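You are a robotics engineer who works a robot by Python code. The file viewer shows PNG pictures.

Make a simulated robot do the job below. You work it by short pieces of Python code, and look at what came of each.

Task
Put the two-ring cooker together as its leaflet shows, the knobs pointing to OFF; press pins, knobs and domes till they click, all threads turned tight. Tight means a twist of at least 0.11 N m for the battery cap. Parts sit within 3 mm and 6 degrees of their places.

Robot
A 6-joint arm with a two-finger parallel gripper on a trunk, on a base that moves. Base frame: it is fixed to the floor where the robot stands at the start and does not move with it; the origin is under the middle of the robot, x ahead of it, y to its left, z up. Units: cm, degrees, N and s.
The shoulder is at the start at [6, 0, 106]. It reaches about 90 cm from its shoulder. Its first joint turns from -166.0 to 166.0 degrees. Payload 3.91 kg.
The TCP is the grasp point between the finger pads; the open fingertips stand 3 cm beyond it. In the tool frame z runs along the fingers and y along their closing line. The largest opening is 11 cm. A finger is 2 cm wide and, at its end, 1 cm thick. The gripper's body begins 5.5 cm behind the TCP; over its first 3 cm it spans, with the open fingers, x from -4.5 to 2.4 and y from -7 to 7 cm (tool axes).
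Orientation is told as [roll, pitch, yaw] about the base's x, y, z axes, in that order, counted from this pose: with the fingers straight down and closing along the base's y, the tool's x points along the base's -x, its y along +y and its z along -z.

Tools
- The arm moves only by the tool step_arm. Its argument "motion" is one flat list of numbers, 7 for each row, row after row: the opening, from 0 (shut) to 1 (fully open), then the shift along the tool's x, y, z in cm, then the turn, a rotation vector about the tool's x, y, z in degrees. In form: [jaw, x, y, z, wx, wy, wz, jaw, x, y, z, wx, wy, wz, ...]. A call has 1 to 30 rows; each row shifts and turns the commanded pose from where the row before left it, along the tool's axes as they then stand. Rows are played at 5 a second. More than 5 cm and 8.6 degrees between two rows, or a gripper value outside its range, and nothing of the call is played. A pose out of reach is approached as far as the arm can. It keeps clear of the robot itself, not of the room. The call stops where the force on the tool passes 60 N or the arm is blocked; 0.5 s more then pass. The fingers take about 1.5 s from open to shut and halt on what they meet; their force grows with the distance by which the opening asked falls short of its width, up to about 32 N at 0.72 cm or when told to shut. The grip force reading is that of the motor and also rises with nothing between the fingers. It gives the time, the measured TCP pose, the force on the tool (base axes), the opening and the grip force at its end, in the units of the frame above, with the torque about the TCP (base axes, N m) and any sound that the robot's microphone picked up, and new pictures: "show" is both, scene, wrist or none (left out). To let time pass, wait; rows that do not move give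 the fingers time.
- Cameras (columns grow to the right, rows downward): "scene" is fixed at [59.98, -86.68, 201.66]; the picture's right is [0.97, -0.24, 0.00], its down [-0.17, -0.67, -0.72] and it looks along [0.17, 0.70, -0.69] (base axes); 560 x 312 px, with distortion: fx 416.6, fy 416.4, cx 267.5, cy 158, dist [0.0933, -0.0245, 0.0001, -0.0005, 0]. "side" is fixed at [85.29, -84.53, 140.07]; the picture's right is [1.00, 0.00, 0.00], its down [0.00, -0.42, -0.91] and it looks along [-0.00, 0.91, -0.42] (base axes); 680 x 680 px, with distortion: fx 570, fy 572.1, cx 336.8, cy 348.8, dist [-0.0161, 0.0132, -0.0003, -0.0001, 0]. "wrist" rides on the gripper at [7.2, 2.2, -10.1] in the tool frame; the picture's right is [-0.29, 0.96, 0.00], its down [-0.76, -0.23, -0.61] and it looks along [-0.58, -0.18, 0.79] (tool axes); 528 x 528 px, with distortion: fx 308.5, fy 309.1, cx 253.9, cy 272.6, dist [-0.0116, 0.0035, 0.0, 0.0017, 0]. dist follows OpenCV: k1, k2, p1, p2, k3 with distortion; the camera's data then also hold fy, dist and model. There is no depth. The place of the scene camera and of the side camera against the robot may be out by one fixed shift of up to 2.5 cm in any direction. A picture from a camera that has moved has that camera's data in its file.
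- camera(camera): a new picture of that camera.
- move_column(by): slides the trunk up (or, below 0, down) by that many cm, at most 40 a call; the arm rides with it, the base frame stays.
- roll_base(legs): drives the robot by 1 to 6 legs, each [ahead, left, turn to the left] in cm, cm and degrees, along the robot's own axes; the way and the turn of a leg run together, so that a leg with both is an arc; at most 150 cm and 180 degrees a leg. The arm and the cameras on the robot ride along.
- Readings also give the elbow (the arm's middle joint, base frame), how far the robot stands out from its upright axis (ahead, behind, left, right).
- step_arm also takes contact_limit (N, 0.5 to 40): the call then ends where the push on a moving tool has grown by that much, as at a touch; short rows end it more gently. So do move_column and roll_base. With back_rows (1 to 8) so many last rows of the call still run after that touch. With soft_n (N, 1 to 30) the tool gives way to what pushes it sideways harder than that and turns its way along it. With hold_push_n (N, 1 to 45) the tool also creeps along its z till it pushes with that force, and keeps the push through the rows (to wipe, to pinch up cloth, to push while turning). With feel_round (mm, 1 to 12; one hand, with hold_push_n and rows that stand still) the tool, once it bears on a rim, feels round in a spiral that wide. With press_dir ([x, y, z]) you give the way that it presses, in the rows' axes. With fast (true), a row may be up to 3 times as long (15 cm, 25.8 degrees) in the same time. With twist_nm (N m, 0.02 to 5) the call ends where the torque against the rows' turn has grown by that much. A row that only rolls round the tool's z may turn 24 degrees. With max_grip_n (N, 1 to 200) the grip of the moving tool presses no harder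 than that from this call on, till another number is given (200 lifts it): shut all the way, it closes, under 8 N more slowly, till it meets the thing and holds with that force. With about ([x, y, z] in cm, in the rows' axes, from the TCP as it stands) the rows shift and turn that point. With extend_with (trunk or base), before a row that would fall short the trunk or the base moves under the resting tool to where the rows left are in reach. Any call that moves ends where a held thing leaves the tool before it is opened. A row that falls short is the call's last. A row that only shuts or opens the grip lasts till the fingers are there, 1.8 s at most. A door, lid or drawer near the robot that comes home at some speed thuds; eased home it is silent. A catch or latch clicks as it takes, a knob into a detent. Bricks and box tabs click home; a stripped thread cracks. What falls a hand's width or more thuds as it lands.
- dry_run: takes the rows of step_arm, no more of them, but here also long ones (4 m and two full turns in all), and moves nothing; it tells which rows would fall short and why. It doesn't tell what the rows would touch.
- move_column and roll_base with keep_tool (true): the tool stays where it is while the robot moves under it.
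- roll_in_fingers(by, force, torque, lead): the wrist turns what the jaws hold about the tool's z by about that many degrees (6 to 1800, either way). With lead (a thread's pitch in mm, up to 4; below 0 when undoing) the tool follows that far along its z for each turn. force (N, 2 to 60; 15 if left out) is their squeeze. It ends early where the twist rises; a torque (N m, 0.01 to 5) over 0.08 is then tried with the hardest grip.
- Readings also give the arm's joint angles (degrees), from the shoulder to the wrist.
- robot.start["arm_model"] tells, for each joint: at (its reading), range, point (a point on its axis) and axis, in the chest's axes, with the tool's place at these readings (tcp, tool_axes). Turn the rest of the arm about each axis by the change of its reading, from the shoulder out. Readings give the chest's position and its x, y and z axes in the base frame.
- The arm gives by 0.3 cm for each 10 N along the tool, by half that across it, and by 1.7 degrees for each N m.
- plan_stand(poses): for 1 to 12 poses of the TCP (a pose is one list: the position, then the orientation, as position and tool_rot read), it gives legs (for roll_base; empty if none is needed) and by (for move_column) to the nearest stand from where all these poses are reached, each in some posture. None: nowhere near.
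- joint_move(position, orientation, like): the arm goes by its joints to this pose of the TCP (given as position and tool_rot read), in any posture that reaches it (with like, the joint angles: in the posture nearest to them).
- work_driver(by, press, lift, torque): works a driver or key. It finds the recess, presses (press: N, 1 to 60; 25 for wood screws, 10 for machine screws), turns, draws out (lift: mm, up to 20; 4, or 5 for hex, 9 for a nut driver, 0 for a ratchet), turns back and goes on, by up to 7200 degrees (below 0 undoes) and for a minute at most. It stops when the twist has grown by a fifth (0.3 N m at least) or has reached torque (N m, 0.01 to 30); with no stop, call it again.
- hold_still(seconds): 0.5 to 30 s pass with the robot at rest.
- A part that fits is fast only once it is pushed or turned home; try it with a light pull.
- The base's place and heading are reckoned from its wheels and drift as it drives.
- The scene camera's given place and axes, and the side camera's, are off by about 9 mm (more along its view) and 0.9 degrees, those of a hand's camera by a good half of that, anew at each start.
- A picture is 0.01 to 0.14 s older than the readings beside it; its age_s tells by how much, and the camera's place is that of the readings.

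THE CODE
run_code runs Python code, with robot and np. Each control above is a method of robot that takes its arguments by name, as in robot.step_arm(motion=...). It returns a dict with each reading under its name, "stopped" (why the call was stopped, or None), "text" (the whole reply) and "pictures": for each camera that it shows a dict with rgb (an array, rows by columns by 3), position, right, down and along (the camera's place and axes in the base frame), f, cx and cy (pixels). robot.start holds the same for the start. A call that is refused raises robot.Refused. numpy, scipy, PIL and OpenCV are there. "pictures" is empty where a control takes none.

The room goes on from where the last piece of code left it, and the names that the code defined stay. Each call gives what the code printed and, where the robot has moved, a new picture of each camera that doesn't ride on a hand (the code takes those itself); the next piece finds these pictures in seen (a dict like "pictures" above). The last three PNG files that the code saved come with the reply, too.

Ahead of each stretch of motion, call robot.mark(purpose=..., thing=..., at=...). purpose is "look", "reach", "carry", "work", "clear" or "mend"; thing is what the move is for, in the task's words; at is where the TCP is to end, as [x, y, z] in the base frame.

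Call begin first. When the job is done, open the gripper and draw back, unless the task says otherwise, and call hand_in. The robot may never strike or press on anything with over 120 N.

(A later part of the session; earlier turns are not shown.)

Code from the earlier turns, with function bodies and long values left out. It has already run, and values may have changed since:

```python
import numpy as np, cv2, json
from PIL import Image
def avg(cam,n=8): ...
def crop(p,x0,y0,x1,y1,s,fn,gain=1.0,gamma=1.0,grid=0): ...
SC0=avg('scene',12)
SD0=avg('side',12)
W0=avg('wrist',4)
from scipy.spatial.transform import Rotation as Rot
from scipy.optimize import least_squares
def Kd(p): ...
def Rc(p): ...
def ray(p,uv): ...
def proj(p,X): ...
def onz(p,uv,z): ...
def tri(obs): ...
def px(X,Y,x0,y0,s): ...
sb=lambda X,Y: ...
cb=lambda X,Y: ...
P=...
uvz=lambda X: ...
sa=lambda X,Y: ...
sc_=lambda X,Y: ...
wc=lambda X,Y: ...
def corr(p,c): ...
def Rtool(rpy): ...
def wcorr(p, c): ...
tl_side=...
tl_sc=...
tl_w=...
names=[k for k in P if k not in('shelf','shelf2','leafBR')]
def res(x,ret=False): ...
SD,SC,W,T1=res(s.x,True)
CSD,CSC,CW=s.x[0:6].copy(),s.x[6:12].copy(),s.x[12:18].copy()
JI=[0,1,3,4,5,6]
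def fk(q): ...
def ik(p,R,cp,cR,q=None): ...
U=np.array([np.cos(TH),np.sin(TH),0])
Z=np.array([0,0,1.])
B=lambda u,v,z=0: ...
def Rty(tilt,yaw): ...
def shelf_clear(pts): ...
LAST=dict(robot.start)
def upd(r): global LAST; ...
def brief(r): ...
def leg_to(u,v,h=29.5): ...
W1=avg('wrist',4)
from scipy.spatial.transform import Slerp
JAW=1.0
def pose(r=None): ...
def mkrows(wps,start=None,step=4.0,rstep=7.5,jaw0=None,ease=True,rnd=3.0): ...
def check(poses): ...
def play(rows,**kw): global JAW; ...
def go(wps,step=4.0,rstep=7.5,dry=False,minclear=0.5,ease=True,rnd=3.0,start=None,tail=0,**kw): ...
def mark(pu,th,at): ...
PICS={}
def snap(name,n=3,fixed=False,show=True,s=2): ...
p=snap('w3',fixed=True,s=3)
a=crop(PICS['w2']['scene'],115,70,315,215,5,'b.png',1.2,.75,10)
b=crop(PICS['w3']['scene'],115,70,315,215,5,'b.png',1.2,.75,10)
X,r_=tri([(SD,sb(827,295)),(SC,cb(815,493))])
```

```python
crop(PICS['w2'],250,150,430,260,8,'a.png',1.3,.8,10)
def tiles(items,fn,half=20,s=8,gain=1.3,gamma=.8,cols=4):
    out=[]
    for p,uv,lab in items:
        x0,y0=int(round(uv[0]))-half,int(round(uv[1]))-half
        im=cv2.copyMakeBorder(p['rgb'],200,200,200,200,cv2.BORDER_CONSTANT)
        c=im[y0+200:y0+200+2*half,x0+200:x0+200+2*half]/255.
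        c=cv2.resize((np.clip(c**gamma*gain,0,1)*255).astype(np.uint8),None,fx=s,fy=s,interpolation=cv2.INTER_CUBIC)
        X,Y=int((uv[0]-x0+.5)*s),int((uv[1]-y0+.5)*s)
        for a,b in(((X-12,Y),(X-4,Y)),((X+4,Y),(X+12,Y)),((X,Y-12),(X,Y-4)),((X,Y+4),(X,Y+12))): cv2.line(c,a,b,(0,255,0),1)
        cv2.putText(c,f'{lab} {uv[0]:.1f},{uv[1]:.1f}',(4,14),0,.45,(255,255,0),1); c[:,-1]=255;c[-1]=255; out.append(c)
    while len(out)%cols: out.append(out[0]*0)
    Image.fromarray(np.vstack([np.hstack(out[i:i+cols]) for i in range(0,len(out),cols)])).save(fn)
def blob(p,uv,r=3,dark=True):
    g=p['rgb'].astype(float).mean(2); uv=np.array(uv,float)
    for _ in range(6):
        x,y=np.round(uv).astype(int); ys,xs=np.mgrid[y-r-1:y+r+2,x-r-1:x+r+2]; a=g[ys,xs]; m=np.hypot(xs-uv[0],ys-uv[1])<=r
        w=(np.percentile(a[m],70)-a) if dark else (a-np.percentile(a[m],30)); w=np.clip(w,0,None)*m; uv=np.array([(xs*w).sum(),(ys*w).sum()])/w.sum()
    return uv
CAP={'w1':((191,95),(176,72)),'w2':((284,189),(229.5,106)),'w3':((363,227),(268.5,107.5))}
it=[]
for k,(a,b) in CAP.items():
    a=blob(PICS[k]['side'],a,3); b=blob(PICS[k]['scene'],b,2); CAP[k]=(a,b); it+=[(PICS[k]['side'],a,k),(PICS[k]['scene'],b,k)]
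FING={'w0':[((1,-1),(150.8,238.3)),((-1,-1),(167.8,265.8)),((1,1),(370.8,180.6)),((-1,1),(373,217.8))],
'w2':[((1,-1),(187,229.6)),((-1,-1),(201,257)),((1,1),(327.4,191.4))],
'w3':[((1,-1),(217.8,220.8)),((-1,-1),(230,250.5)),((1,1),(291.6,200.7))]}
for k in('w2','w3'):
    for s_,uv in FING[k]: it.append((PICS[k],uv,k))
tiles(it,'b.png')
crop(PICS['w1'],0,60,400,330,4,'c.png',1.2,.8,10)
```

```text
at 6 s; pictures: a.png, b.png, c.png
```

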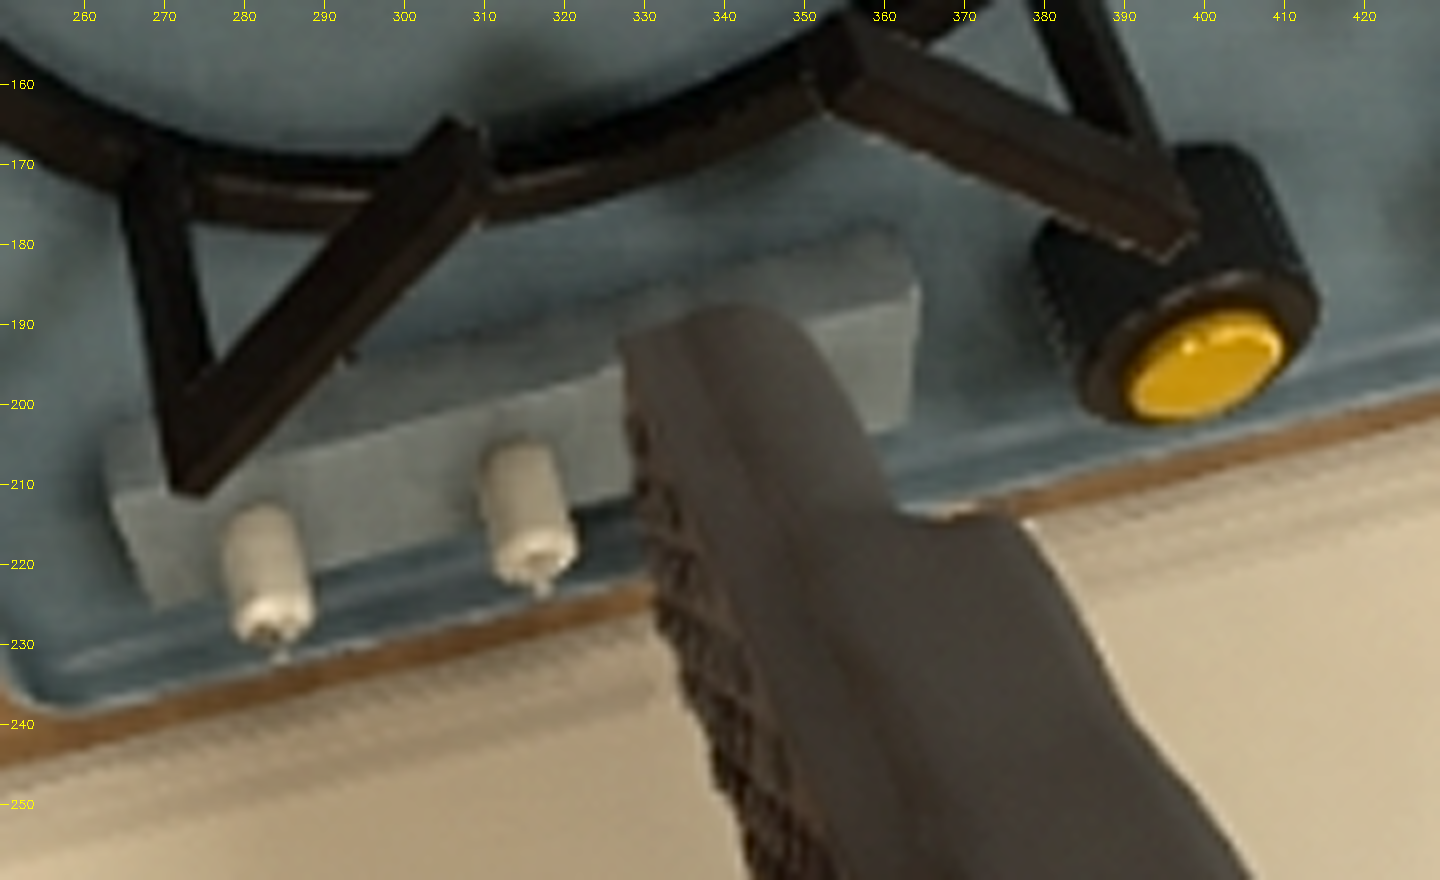

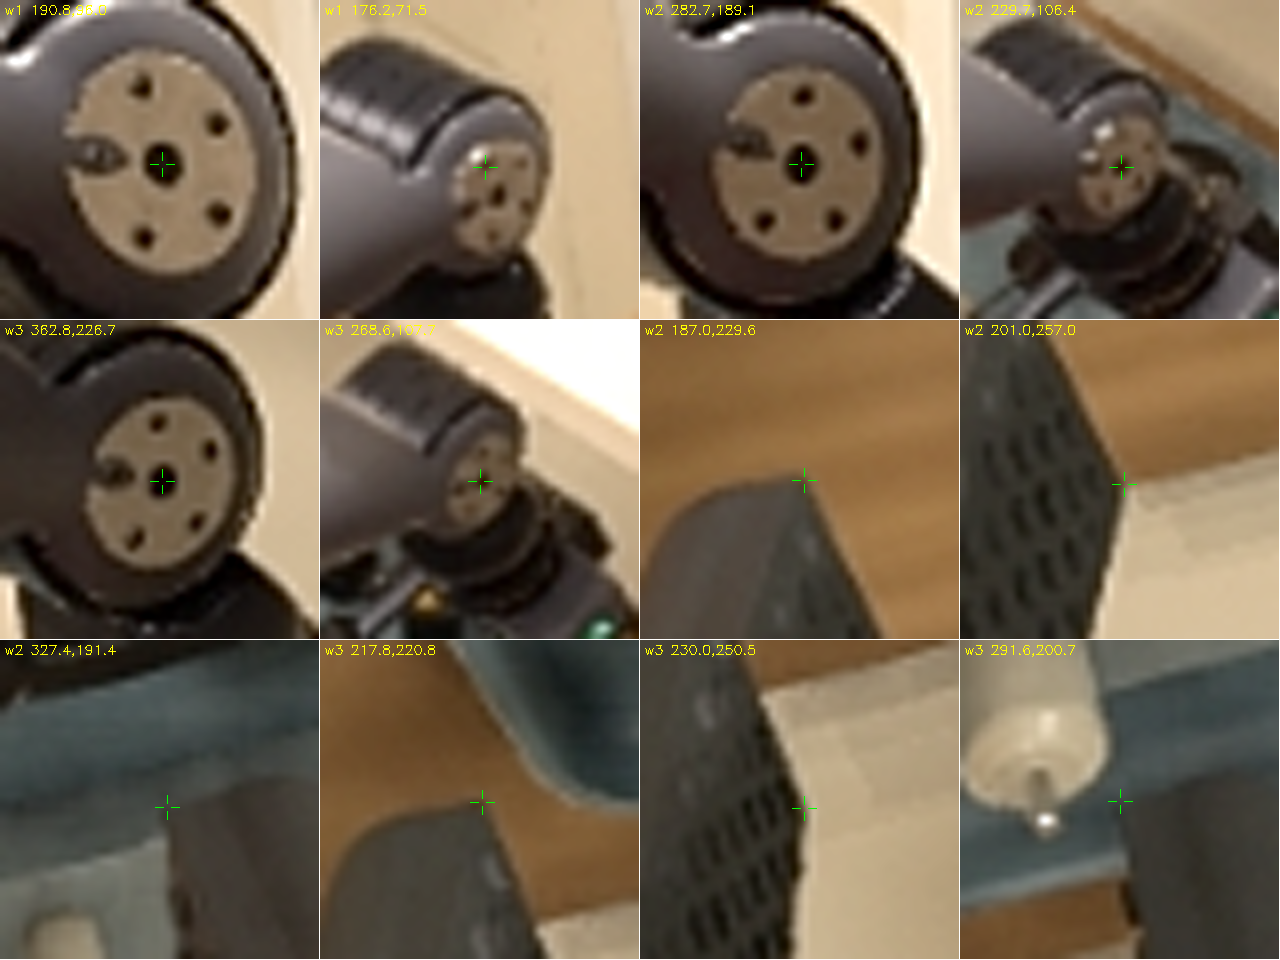

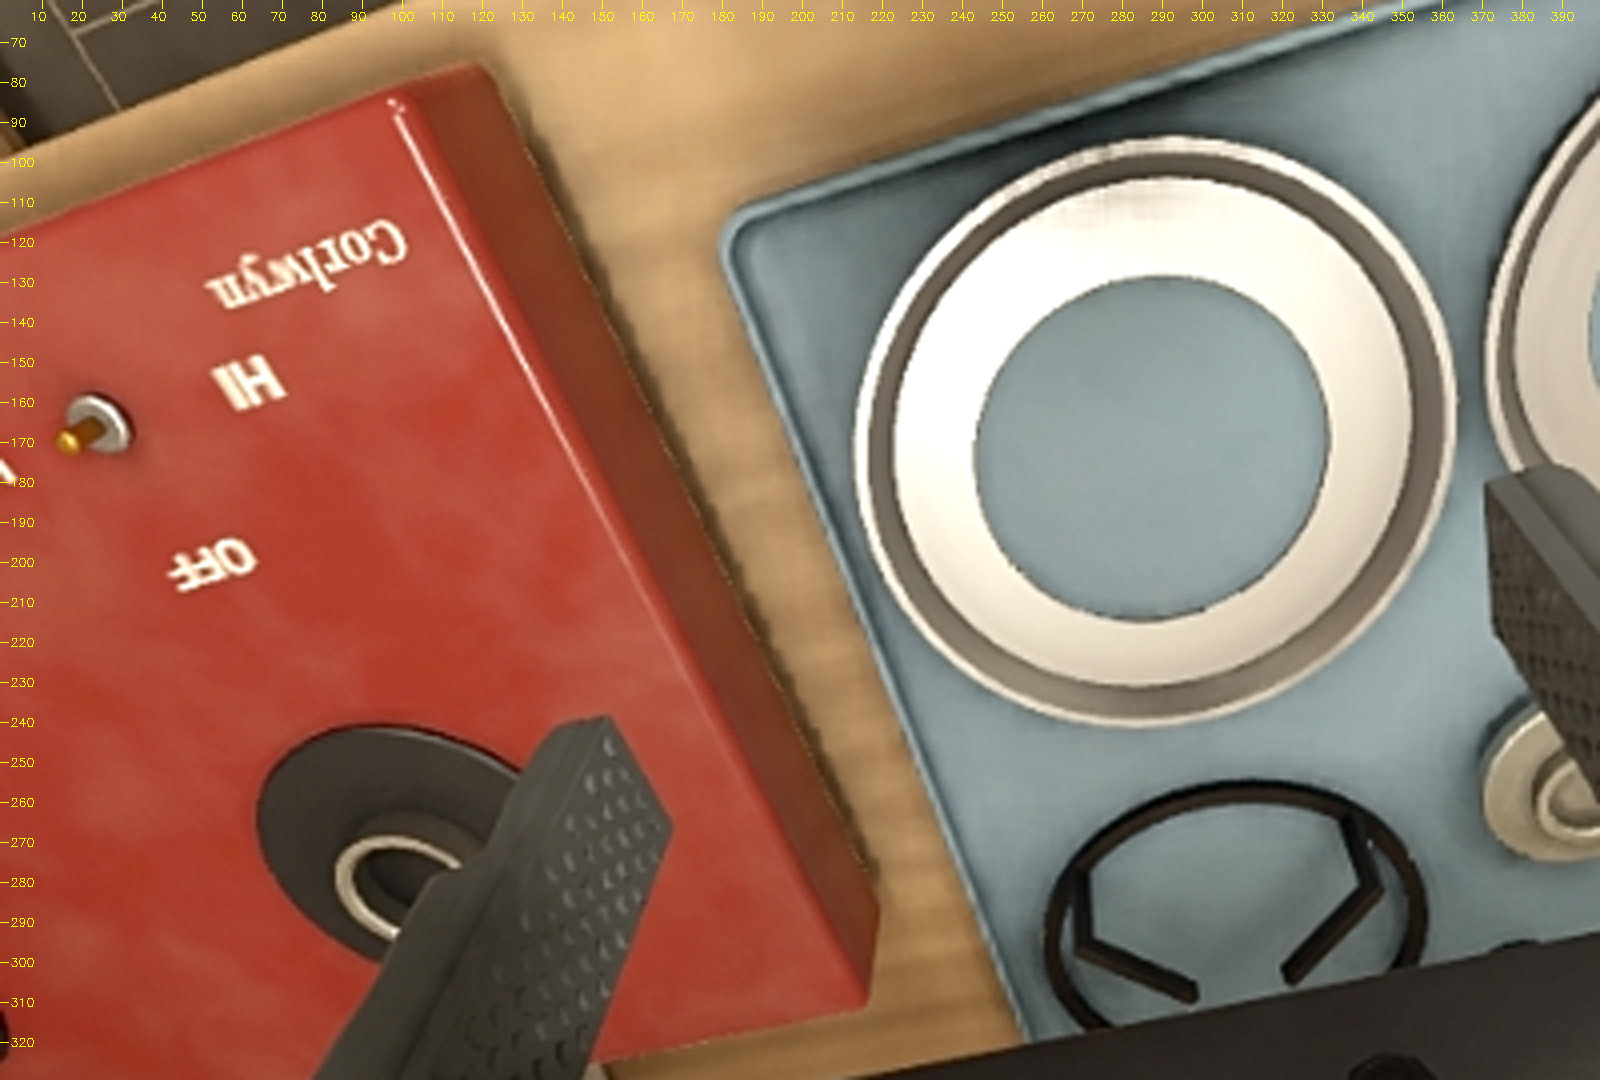

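```python
CAP['w1']=(CAP['w1'][0],blob(PICS['w1']['scene'],(177.8,75),2)); CAP['w0']=(np.array((29.7,98.3)),np.array((99.8,112.8)))
JAX={'w0':-8.6,'w1':-8.7-30.15,'w2':-.6-30.15,'w3':.7-30.15}
FING['w2'][0]=((1,-1),(186.8,229.0)); FING['w2'][2]=((1,1),(327.2,191.6))
STAND={'w0':0,'w1':1,'w2':1,'w3':1}
OBS=[]  # (picture,point,uv,sigma)
for k in names:
    if k in('trayS','trayB','tFR','tBL','dome1','dome2','knob1','knob2'): continue
    OBS+=[('side',k,P[k][0],.5),('scene',k,P[k][1],.5)]
a2=lambda X,Y:px(X,Y,250,150,8); a3=lambda X,Y:px(X,Y,200,100,7); t3=lambda X,Y:px(X,Y,0,0,3); a1=lambda X,Y:px(X,Y,0,60,4)
OBS+=[('w2','pin1',a2(275,620),.6),('w2','pin2',a2(537,556),.6),('w3','pin1',a3(569,674),.8),('w3','pin2',a3(1008,553),.8),
('w2','tip1',a2(280,655),.6),('w2','tip2',a2(543,590),.6),('w3','tip1',a3(579,729),.6),('w3','tip2',a3(1024,609),.6),
('w2','h1',a2(110,494),.6),('w3','h1',a3(296,470),.6),('w2','h2',a2(156,612),.6),('w3','h2',a3(381,681),.6),
('w2','h3',a2(920,287),.6),('w3','h3',t3(1327,325),.6),('w2','h4',a2(910,423),.6),('w3','h4',t3(1288,453),.6),
('side','h1',px(613,1072,340,230,10),.5),('side','h2',px(733,1048,340,230,10),.5),
('w2','bcap',a2(1205,365),.6),('w3','bat',t3(1263,547),.8),
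('w1','stemL',a1(68,440),.6),('w1','FL',a1(402,92),1.5),('w0','FL',wc(524,540),1.5),('w1','BL',a1(862,1003),1.),('w2','BL',t3(353,471),1.5),('w1','baseB',px(796,514,0,0,2),1.5)]
def se2(p,s):
    q=dict(p); R=Rot.from_euler('z',s[2],degrees=True).as_matrix(); c=B(19,-20)
    q['position']=R@(p['position']-c)+c+[s[0],s[1],0]; q['right'],q['down'],q['along']=Rc(p)@R.T
    if 'tcp' in p: q['tcp']=R@(p['tcp']-c)+c+[s[0],s[1],0]; q['R']=R@p['R']
    return q
def jitter(p,e):
    q=dict(p); R=Rot.from_rotvec(np.radians(e[3:])).as_matrix()
    q['position']=R@(p['position']-p['tcp'])+p['tcp']+e[:3]; q['right'],q['down'],q['along']=Rc(p)@R.T; q['tcp']=p['tcp']+e[:3]; q['R']=R@p['R']; return q
def fproj(p,X):
    c=(np.atleast_2d(X)-p['position'])@np.array([p['right'],p['down'],p['along']]).T; x=c[:,0]/c[:,2];y=c[:,1]/c[:,2]; k1,k2,p1,p2,k3=p['dist']; r2=x*x+y*y; f=1+k1*r2+k2*r2*r2
    return np.c_[p['f']*(x*f+2*p1*x*y+p2*(r2+2*x*x))+p['cx'],p['fy']*(y*f+p1*(r2+2*y*y)+2*p2*x*y)+p['cy']]
EQZ=[('FL','BL'),('BL','BR'),('sockL','sockR'),('stemL','stemR'),('psL','psR'),('pin1','pin2'),('tip1','tip2'),('bez1','bez2'),('h1','h2'),('h2','h3'),('h3','h4')]
SOL={}
def BA(verbose=True):
    global SD,SC,CW,PT,CAMS,SOL
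    pics=sorted({o[0] for o in OBS}-{'side','scene'}|set(CAP)); pts=sorted({o[1] for o in OBS}); sts=sorted({STAND[k] for k in pics}-{1})
    init={'sd':CSD,'sc':CSC,'cw':CW,'sh':np.zeros(3),'tile':np.array([21.67,41.56,.51,30.3,30.2]),'g':np.array([3.8,.95,3.,0.])}
    for s_ in sts: init['s%d'%s_]=np.zeros(3)
    for k in pics: init['e'+k]=np.zeros(6)
    for k in pts:
        if 'p'+k not in SOL: init['p'+k]=tri([({'side':SD,'scene':SC}.get(o[0]) or wcorr(PICS[o[0]],CW),np.array(o[2])) for o in OBS if o[1]==k])[0]
        else: init['p'+k]=SOL['p'+k]
    init.update({k:v for k,v in SOL.items() if k in init}); keys=list(init); off=np.r_[0,np.cumsum([len(init[k]) for k in keys])]
    un=lambda x:{k:x[off[i]:off[i+1]] for i,k in enumerate(keys)}
    by={}
    for o in OBS: by.setdefault(o[0],[]).append(o)
    def cams(d):
        C={'side':corr(SD0,d['sd']),'scene':corr(SC0,d['sc'])}
        for k in pics:
            c=jitter(wcorr(PICS[k],d['cw']),d['e'+k]); C[k]=c if STAND[k]==1 else se2(c,d['s%d'%STAND[k]])
        return C
    def f(x,lab=None):
        d=un(x);C=cams(d);r=[]
        def add(n,v):
            r.append(np.ravel(v))
            if lab is not None: lab.append((n,np.ravel(v)))
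        for k,os in by.items(): add(k,(fproj(C[k],np.array([d['p'+o[1]] for o in os]))-[o[2] for o in os])/np.array([o[3] for o in os])[:,None])
        ox,oy,th,a,b=d['tile']; u=np.array([np.cos(th),np.sin(th),0]);v=np.array([-u[1],u[0],0])
        for k,tl,g in(('side',tl_side,sa),('scene',tl_sc,sc_),('w0',tl_w,wc)): add('tile'+k,(fproj(C[k],np.array([np.array([ox,oy,0])+i*a*u+j*b*v for i,j in tl]))-[g(*q) for q in tl.values()])/.6)
        dc,hw,tz,dg=d['g']
        for k,(a_,b_) in CAP.items():
            c=C[k]; an=np.radians(-JAX[k]); X=c['tcp']-20.5*c['R'][:,2]+dc*np.array([np.sin(an),-np.cos(an),0])
            add('cap'+k,np.r_[fproj(C['side'],X)[0]-a_,fproj(C['scene'],X)[0]-b_]/.5)
        c=C['w0']; add('f0',(np.r_[fproj(C['side'],c['tcp']+np.array([[0,-6,3],[0,6,3]])@c['R'].T),fproj(C['scene'],c['tcp']+c['R']@[0,-6.5,3])]-[(53.3,265.8),(84.8,245.2),(121.3,186.4)])/.7)
        for k,fs in FING.items():
            c=wcorr(PICS[k],d['cw']); add('fing'+k,(fproj(c,c['tcp']+np.array([[s_[0]*hw,s_[1]*(c['gap']+dg)/2,tz] for s_,_ in fs])@c['R'].T)-[uv for _,uv in fs])/.5)
        add('eqz',[(d['p'+a_][2]-d['p'+b_][2])/.08 for a_,b_ in EQZ if 'p'+a_ in d and 'p'+b_ in d])
        add('prior',np.r_[(d['sd'][:3]-d['sh'])/.7,(d['sc'][:3]-d['sh'])/.7,d['sh']/1.5,d['sd'][3:]/.7,d['sc'][3:]/.7,d['cw'][:3]/.35,d['cw'][3:]/.45,(hw-1)/.05,(tz-3)/.05,dg/.05])
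        for s_ in sts: add('st',d['s%d'%s_]/[.6,.6,.7])
        for k in pics: add('e'+k,d['e'+k]/[.06,.06,.06,.13,.13,.13])
        return np.concatenate(r)
    s=least_squares(f,np.concatenate([init[k] for k in keys]),loss='soft_l1',f_scale=2.,x_scale='jac',max_nfev=30); d=un(s.x); SOL.update(d); CAMS=cams(d)
    SD,SC,CW=CAMS['side'],CAMS['scene'],d['cw']; PT={k:d['p'+k] for k in pts}
    cov=np.linalg.inv(s.jac.T@s.jac); sg=un(np.sqrt(np.diag(cov)))
    print('cost',s.cost,len(s.fun))
    for k in keys:
        if k[0] not in 'pe': print(k,d[k],'+-',sg[k])
    if verbose:
        lab=[];f(s.x,lab)
        for n,v in lab:
            if np.abs(v).max()>1.8: print(n,v)
    return sg
sg=BA()
for k,X in PT.items(): print(k,uvz(X),sg['p'+k])
```

```text
cost 91.9864589317077 292
sd [ 0.68  0.46 -0.79 -0.33 -0.15  0.74] +- [0.42 0.27 0.17 0.09 0.08 0.22]
sc [ 1.41  0.68 -0.71 -0.83  0.09 -0.13] +- [0.44 0.37 0.28 0.11 0.11 0.21]
cw [-0.26 -0.11 -0.67 -1.2  -0.01 -0.77] +- [0.05 0.06 0.1  0.15 0.15 0.17]
sh [ 0.94  0.51 -0.68] +- [0.63 0.55 0.5 ]
tile [21.07 41.58  0.52 30.4  30.32] +- [0.25 0.39 0.   0.09 0.1 ]
g [3.79 0.99 2.98 0.15] +- [0.17 0.02 0.05 0.06]
s0 [-0.12  0.51  0.18] +- [0.15 0.24 0.27]
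fingw0 [ 0.1  -5.98 -0.04 -2.66 -0.28 -6.51 -0.33 -5.86]
fingw2 [-2.35  1.25 -1.03  5.64 -2.89  2.73]
fingw3 [ 2.76 -0.36  3.79  3.02  1.73  1.79]
prior [-0.37 -0.08 -0.16  0.68  0.23 -0.05  0.63  0.34 -0.45 -0.47 -0.21  1.05 -1.19  0.13 -0.19 -0.76 -0.31 -1.92 -2.67 -0.03 -1.71 -0.15 -0.43  3.09]
BL [ 84.1  -27.36  93.22] [0.13 0.1  0.11]
BR [ 84.59 -76.88  93.22] [0.25 0.23 0.14]
FL [ 52.19 -27.7   93.2 ] [0.12 0.16 0.12]
baseB [84.39  1.24 89.2 ] [0.15 0.31 0.22]
baseS [84.46 10.18 89.26] [0.19 0.63 0.32]
bat [103.54 -10.63  91.01] [0.19 0.24 0.18]
bcap [103.47  -4.98  89.03] [0.19 0.25 0.19]
bez1 [93.66 18.86 87.36] [0.22 0.57 0.27]
bez2 [93.7  27.82 87.36] [0.25 0.6  0.27]
capB [102.77  10.73  87.59] [0.22 0.73 0.35]
capS [93.66 10.04 87.67] [0.2  0.67 0.34]
crownB [84.53 19.2  87.26] [0.22 0.68 0.34]
crownS [84.41 27.79 87.33] [0.25 0.72 0.34]
h1 [101.89 -20.63  87.62] [0.15 0.08 0.13]
h2 [105.15 -20.68  87.61] [0.16 0.09 0.13]
h3 [101.93  -8.7   87.59] [0.13 0.15 0.14]
h4 [105.31  -8.61  87.59] [0.16 0.18 0.15]
pin1 [103.42 -18.66  89.48] [0.16 0.1  0.13]
pin2 [103.43 -14.67  89.47] [0.16 0.13 0.14]
psL [ 78.07 -39.53  94.43] [0.15 0.34 0.22]
psR [ 77.49 -65.09  94.43] [0.22 0.29 0.22]
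sockL [ 72.98 -39.77  95.19] [0.14 0.32 0.21]
sockR [ 73.25 -65.16  95.2 ] [0.21 0.28 0.21]
stemL [ 56.66 -39.84  95.04] [0.13 0.14 0.12]
stemR [ 56.93 -65.19  95.03] [0.22 0.2  0.14]
tip1 [103.26 -18.67  90.21] [0.47 0.23 0.36]
tip2 [103.22 -14.72  90.21] [0.4  0.32 0.36]
tube [ 56.83 -52.21  97.1 ] [0.18 0.32 0.24]
at 6 s; pictures: none, as the robot has not moved
```

```python
for k,p in PICS.items():
    print(k,p['R'].T@(p['position']-p['tcp']),np.degrees(Rot.from_matrix(p['R'].T@Rc(p).T).as_rotvec()))
for i in range(3):
    p=robot.camera(camera='wrist')['pictures']['wrist']; print(p['position'],p['along']*100)
print(PICS['w3']['position'],PICS['w3']['along']*100)
```

```text
w1 [  7.27   2.16 -10.13] [-25.75 -34.83 102.58]
w0 [  7.1    2.17 -10.27] [-25.96 -34.75 102.57]
w2 [  7.21   2.27 -10.2 ] [-25.75 -34.68 102.6 ]
w3 [  7.24   2.15 -10.22] [-25.8  -34.74 102.48]
[ 85.11  27.92 101.74] [ 85.84  27.82 -43.1 ]
[ 85.11  27.92 101.74] [ 85.84  27.82 -43.1 ]
[ 85.11  27.92 101.74] [ 85.84  27.82 -43.1 ]
[ 85.11  27.92 101.74] [ 85.84  27.82 -43.1 ]
at 6 s; pictures: none, as the robot has not moved
```

```python
MP=np.array([7.2,2.19,-10.15]); MR=Rot.from_matrix([p['R'].T@Rc(p).T for p in PICS.values()]).mean().as_matrix()
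def fixtcp(p):
    p.setdefault('tcp_read',p['tcp']); p.setdefault('R_read',p['R'])
    p['R']=Rc(p).T@MR.T; p['tcp']=p['position']-p['R']@MP; return p
for p in PICS.values(): fixtcp(p)
_snap=snap
def snap(name,**kw): return fixtcp(_snap(name,**kw))
sg=BA()
for k,X in PT.items(): print(k,uvz(X),sg['p'+k])
for k in PICS: print(k,SOL['e'+k],uvz(PICS[k]['tcp']),uvz(PICS[k]['tcp_read']))
```

```text
cost 38.85926201232958 292
sd [ 0.6   0.54 -0.72 -0.34 -0.16  0.72] +- [0.39 0.27 0.17 0.09 0.08 0.21]
sc [ 1.37  0.76 -0.75 -0.82  0.08 -0.13] +- [0.41 0.37 0.28 0.11 0.11 0.2 ]
cw [-0.26 -0.05 -0.7  -1.18  0.05 -0.71] +- [0.04 0.05 0.08 0.15 0.15 0.11]
sh [ 0.88  0.59 -0.66] +- [0.61 0.55 0.5 ]
tile [21.04 41.69  0.52 30.4  30.32] +- [0.25 0.36 0.   0.09 0.09]
g [3.77 0.96 2.98 0.16] +- [0.16 0.01 0.05 0.04]
s0 [-0.2   0.47  0.18] +- [0.15 0.24 0.26]
fingw0 [ 1.2  -0.61 -0.23  0.32  0.25 -0.33  0.06 -2.76]
fingw2 [-0.41 -0.58 -0.23  1.85 -0.51  0.6 ]
prior [-0.4  -0.07 -0.08  0.69  0.25 -0.12  0.59  0.39 -0.44 -0.48 -0.23  1.03 -1.17  0.11 -0.19 -0.73 -0.13 -2.   -2.63  0.1  -1.59 -0.89 -0.31  3.11]
BL [ 84.08 -27.32  93.3 ] [0.12 0.1  0.11]
BR [ 84.57 -76.8   93.3 ] [0.24 0.23 0.14]
FL [ 52.18 -27.65  93.27] [0.12 0.15 0.11]
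baseB [84.38  1.28 89.28] [0.15 0.31 0.21]
baseS [84.45 10.19 89.34] [0.19 0.63 0.32]
bat [103.51 -10.61  91.1 ] [0.18 0.24 0.18]
bcap [103.45  -4.95  89.12] [0.19 0.25 0.19]
bez1 [93.65 18.88 87.43] [0.21 0.57 0.27]
bez2 [93.68 27.83 87.43] [0.24 0.6  0.27]
capB [102.75  10.75  87.67] [0.21 0.73 0.35]
capS [93.65 10.06 87.75] [0.19 0.67 0.34]
crownB [84.52 19.22 87.33] [0.21 0.68 0.34]
crownS [84.4 27.8 87.4] [0.24 0.72 0.34]
h1 [101.87 -20.59  87.71] [0.14 0.08 0.13]
h2 [105.12 -20.64  87.7 ] [0.16 0.09 0.12]
h3 [101.92  -8.67  87.68] [0.12 0.15 0.14]
h4 [105.3   -8.58  87.67] [0.15 0.18 0.15]
pin1 [103.39 -18.63  89.56] [0.16 0.1  0.13]
pin2 [103.4  -14.64  89.55] [0.16 0.13 0.14]
psL [ 78.04 -39.49  94.51] [0.14 0.34 0.22]
psR [ 77.46 -65.02  94.51] [0.2  0.29 0.22]
sockL [ 72.96 -39.73  95.28] [0.14 0.32 0.21]
sockR [ 73.23 -65.09  95.28] [0.2  0.28 0.21]
stemL [ 56.66 -39.78  95.11] [0.12 0.14 0.12]
stemR [ 56.92 -65.11  95.11] [0.2  0.2  0.14]
tip1 [103.26 -18.63  90.28] [0.46 0.23 0.36]
tip2 [103.23 -14.69  90.27] [0.4  0.32 0.36]
tube [ 56.8  -52.16  97.19] [0.17 0.32 0.24]
w1 [ 0.01  0.    0.03  0.   -0.05  0.01] [ 59.92 -13.97 116.48] [ 59.99 -13.92 116.5 ]
w0 [-0.    0.   -0.03 -0.01  0.04 -0.  ] [ 38.7  -15.62 116.52] [ 38.6  -15.57 116.39]
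w2 [ 0.   -0.01  0.01  0.06 -0.03 -0.07] [ 83.02 -18.63 103.96] [ 83.06 -18.7  103.94]
w3 [-0.01  0.   -0.01  0.    0.04  0.03] [ 98.91 -19.86  96.12] [ 98.98 -19.82  96.07]
at 6 s; pictures: none, as the robot has not moved
```

```python
def cam(p): return wcorr(p,CW)
def here():
    p=robot.camera(camera='wrist')['pictures']['wrist']; R=Rc(p).T@MR.T; return p['position']-R@MP,R
def pose(r=None):
    if r is None: return here()
    return np.array(r['position'],float),Rtool(r['tool_rot'])
def snap(name,n=3,fixed=False,show=True,s=2):
    p=avg('wrist',n); p['tcp'],p['R']=pose(LAST); p['gap']=LAST['finger_gap']; PICS[name]=fixtcp(p); STAND[name]=ST
    if fixed: p['side']=avg('side',n); p['scene']=avg('scene',n); JAX[name]=LAST['joint angles'][0]-LAST['robot x, y, heading'][2]
    if show: crop(p,0,0,528,380,s,'w.png',1.15,.8,20)
    return p
ST=1
R=Rty(30,0); g=PT['pin1']*[1,1,0]-1.0*U+91.05*Z
mark('reach','pin',g)
go([(g-2.8*R[:,2],R,3.2),(g,R,3.0)],step=2.0,contact_limit=8)
p=snap('w4',fixed=True,show=False)
crop(p,180,130,360,290,7,'a.png',1.3,.8,10)
crop(p['side'],360,280,440,350,12,'b.png',1.3,.8,10)
print(proj(cam(p),[PT[k] for k in('pin1','tip1','pin2','tip2','h1','h2','h3')]))
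```

```text
rows 5 shelf 4.9 ikerr 0.00 minq3 23 q [-0.38 76.46 22.97 -0.66 50.52  1.28]
t 9.3 uvz [102.42 -18.46  91.08] rot [-0.1, -29.9, 29.8] F [-0.4, -1.1, 0.1] T [-0.02, -0.01, 0.02] gap 3.06 gf 0.0 stop None chestz 106.03
   > joints allow a turn about the tool's z of: [170.0, -170.0]
   miss [ 0.07  0.2  -0.06] [-0.07  0.04  0.23]
[[255.66 243.89]
 [256.93 256.14]
 [339.94 223.68]
 [342.83 235.98]
 [202.22 204.68]
 [224.19 235.93]
 [479.   130.28]]
at 9 s; pictures: scene, side, a.png, b.png
```

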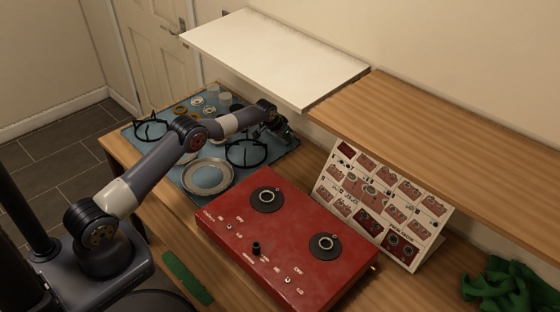

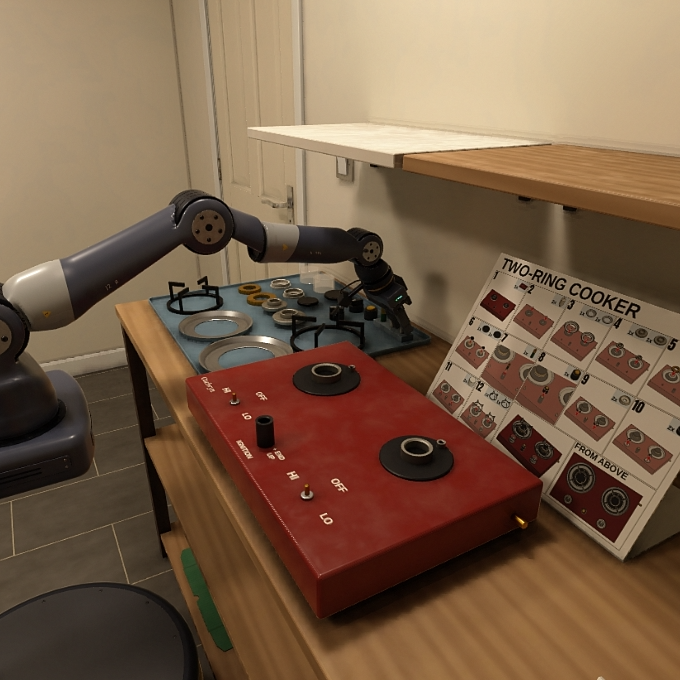

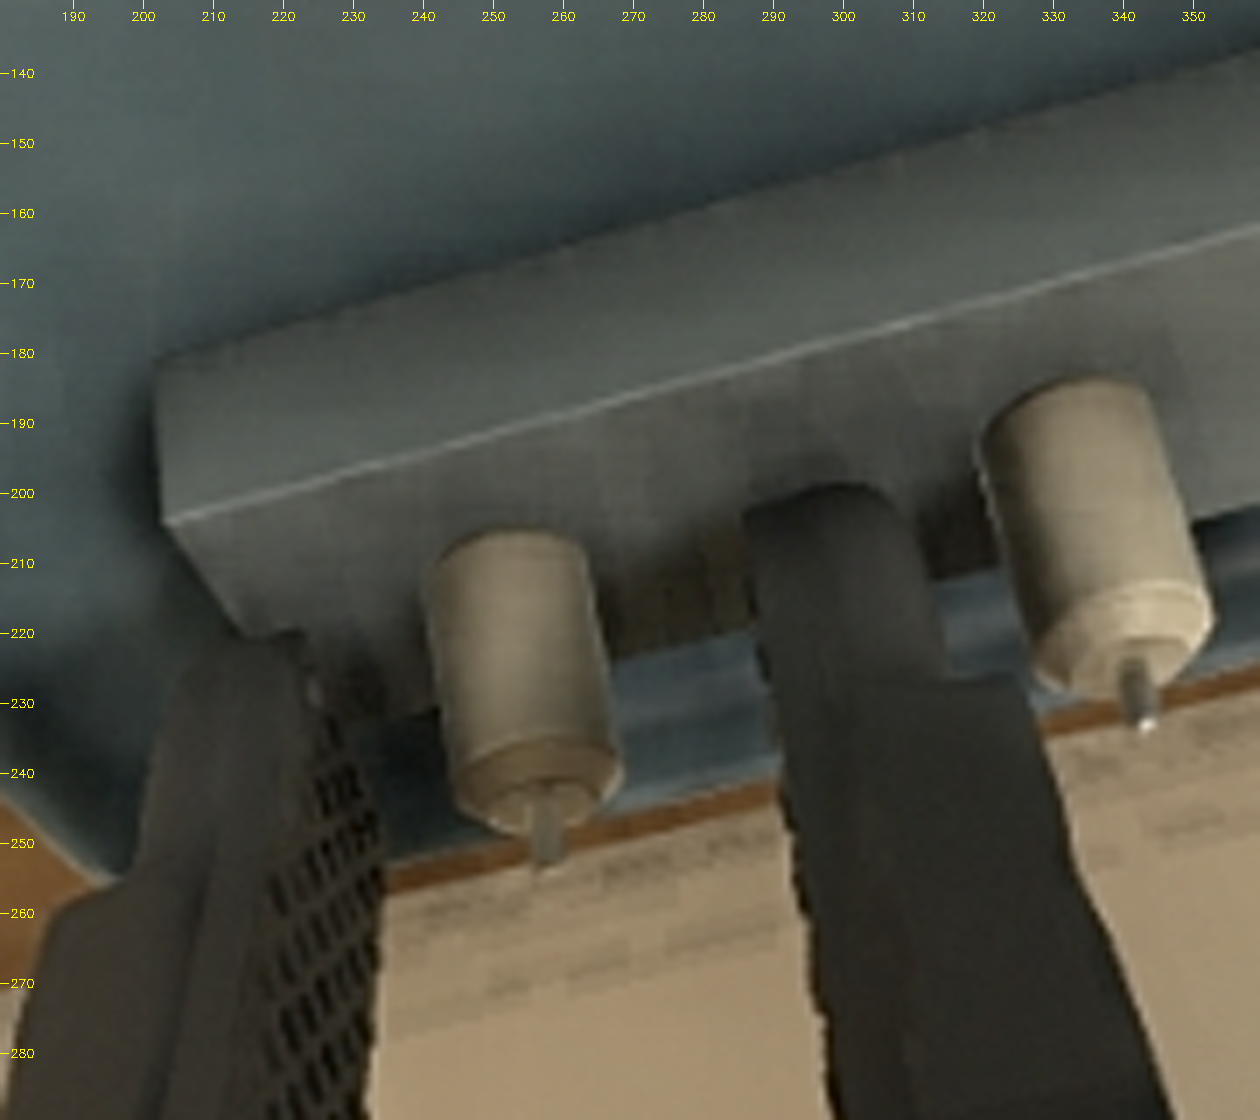

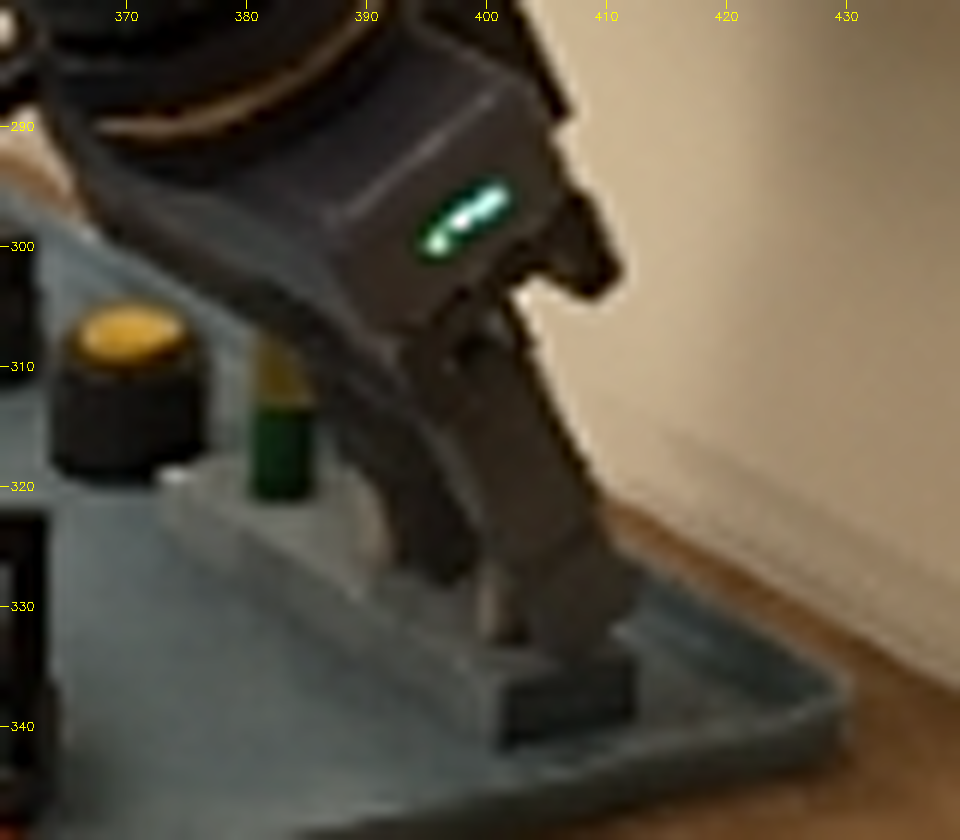

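```python
a4=lambda X,Y:px(X,Y,180,130,7)
OBS+=[('w4','h1',a4(166,524),.5),('w4','tip1',a4(546,860),.7),('w4','tip2',a4(1141,722),.7),('w4','pin1',a4(541,797),.8),('w4','pin2',a4(1129,657),.8)]
def grip(gap=0,**kw):
    return play([[gap/11,0,0,0,0,0,0]],**kw)
r=grip(0,max_grip_n=30)
p0,Rg=here(); held=Rg.T@(PT['pin1']*[1,1,0]+87.7*Z-p0); held[1]=0; print('pin body foot in tool',held)
R2=Rty(30,-15); seat=PT['psL']-R2@held; hov=seat+3.2*Z-1.0*U
mark('carry','pin',seat)
go([(p0+3.6*Z,Rg),(B(97,-22,97.5),None),(B(84,-33,101),R2),(hov,R2)],step=3.5,rnd=1.6)
p=snap('w5',fixed=True,s=3)
crop(p,180,110,360,280,7,'a.png',1.3,.8,10)
crop(p['side'],300,300,400,390,11,'b.png',1.3,.8,10)
```

```text
t 10.1 uvz [102.25 -18.6   90.89] rot [0.1, -30.1, 29.6] F [0.8, -2.0, -0.3] T [-0.08, -0.04, -0.06] gap 1.02 gf 31.6 stop None chestz 106.03
   > mean force: [0.42, -0.99, 0.33]
   > joints allow a turn about the tool's z of: [170.0, -170.0]
pin body foot in tool [0.73 0.   3.36]
rows 12 shelf 3.3 ikerr 0.00 minq3 23 q [ 22.7   32.4   88.     7.14  29.91 -12.34]
t 13.0 uvz [ 75.96 -39.05 100.91] rot [0.1, -30.3, 14.7] F [-0.1, 0.2, 1.0] T [-0.03, -0.03, 0.01] gap 1.03 gf 31.6 stop None chestz 105.96
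   > joints allow a turn about the tool's z of: [180.0, -160.0]
   miss [-0.01  0.25 -0.28] [ 0.11 -0.2   0.28]
at 13 s; pictures: scene, side, w.png, a.png, b.png
```

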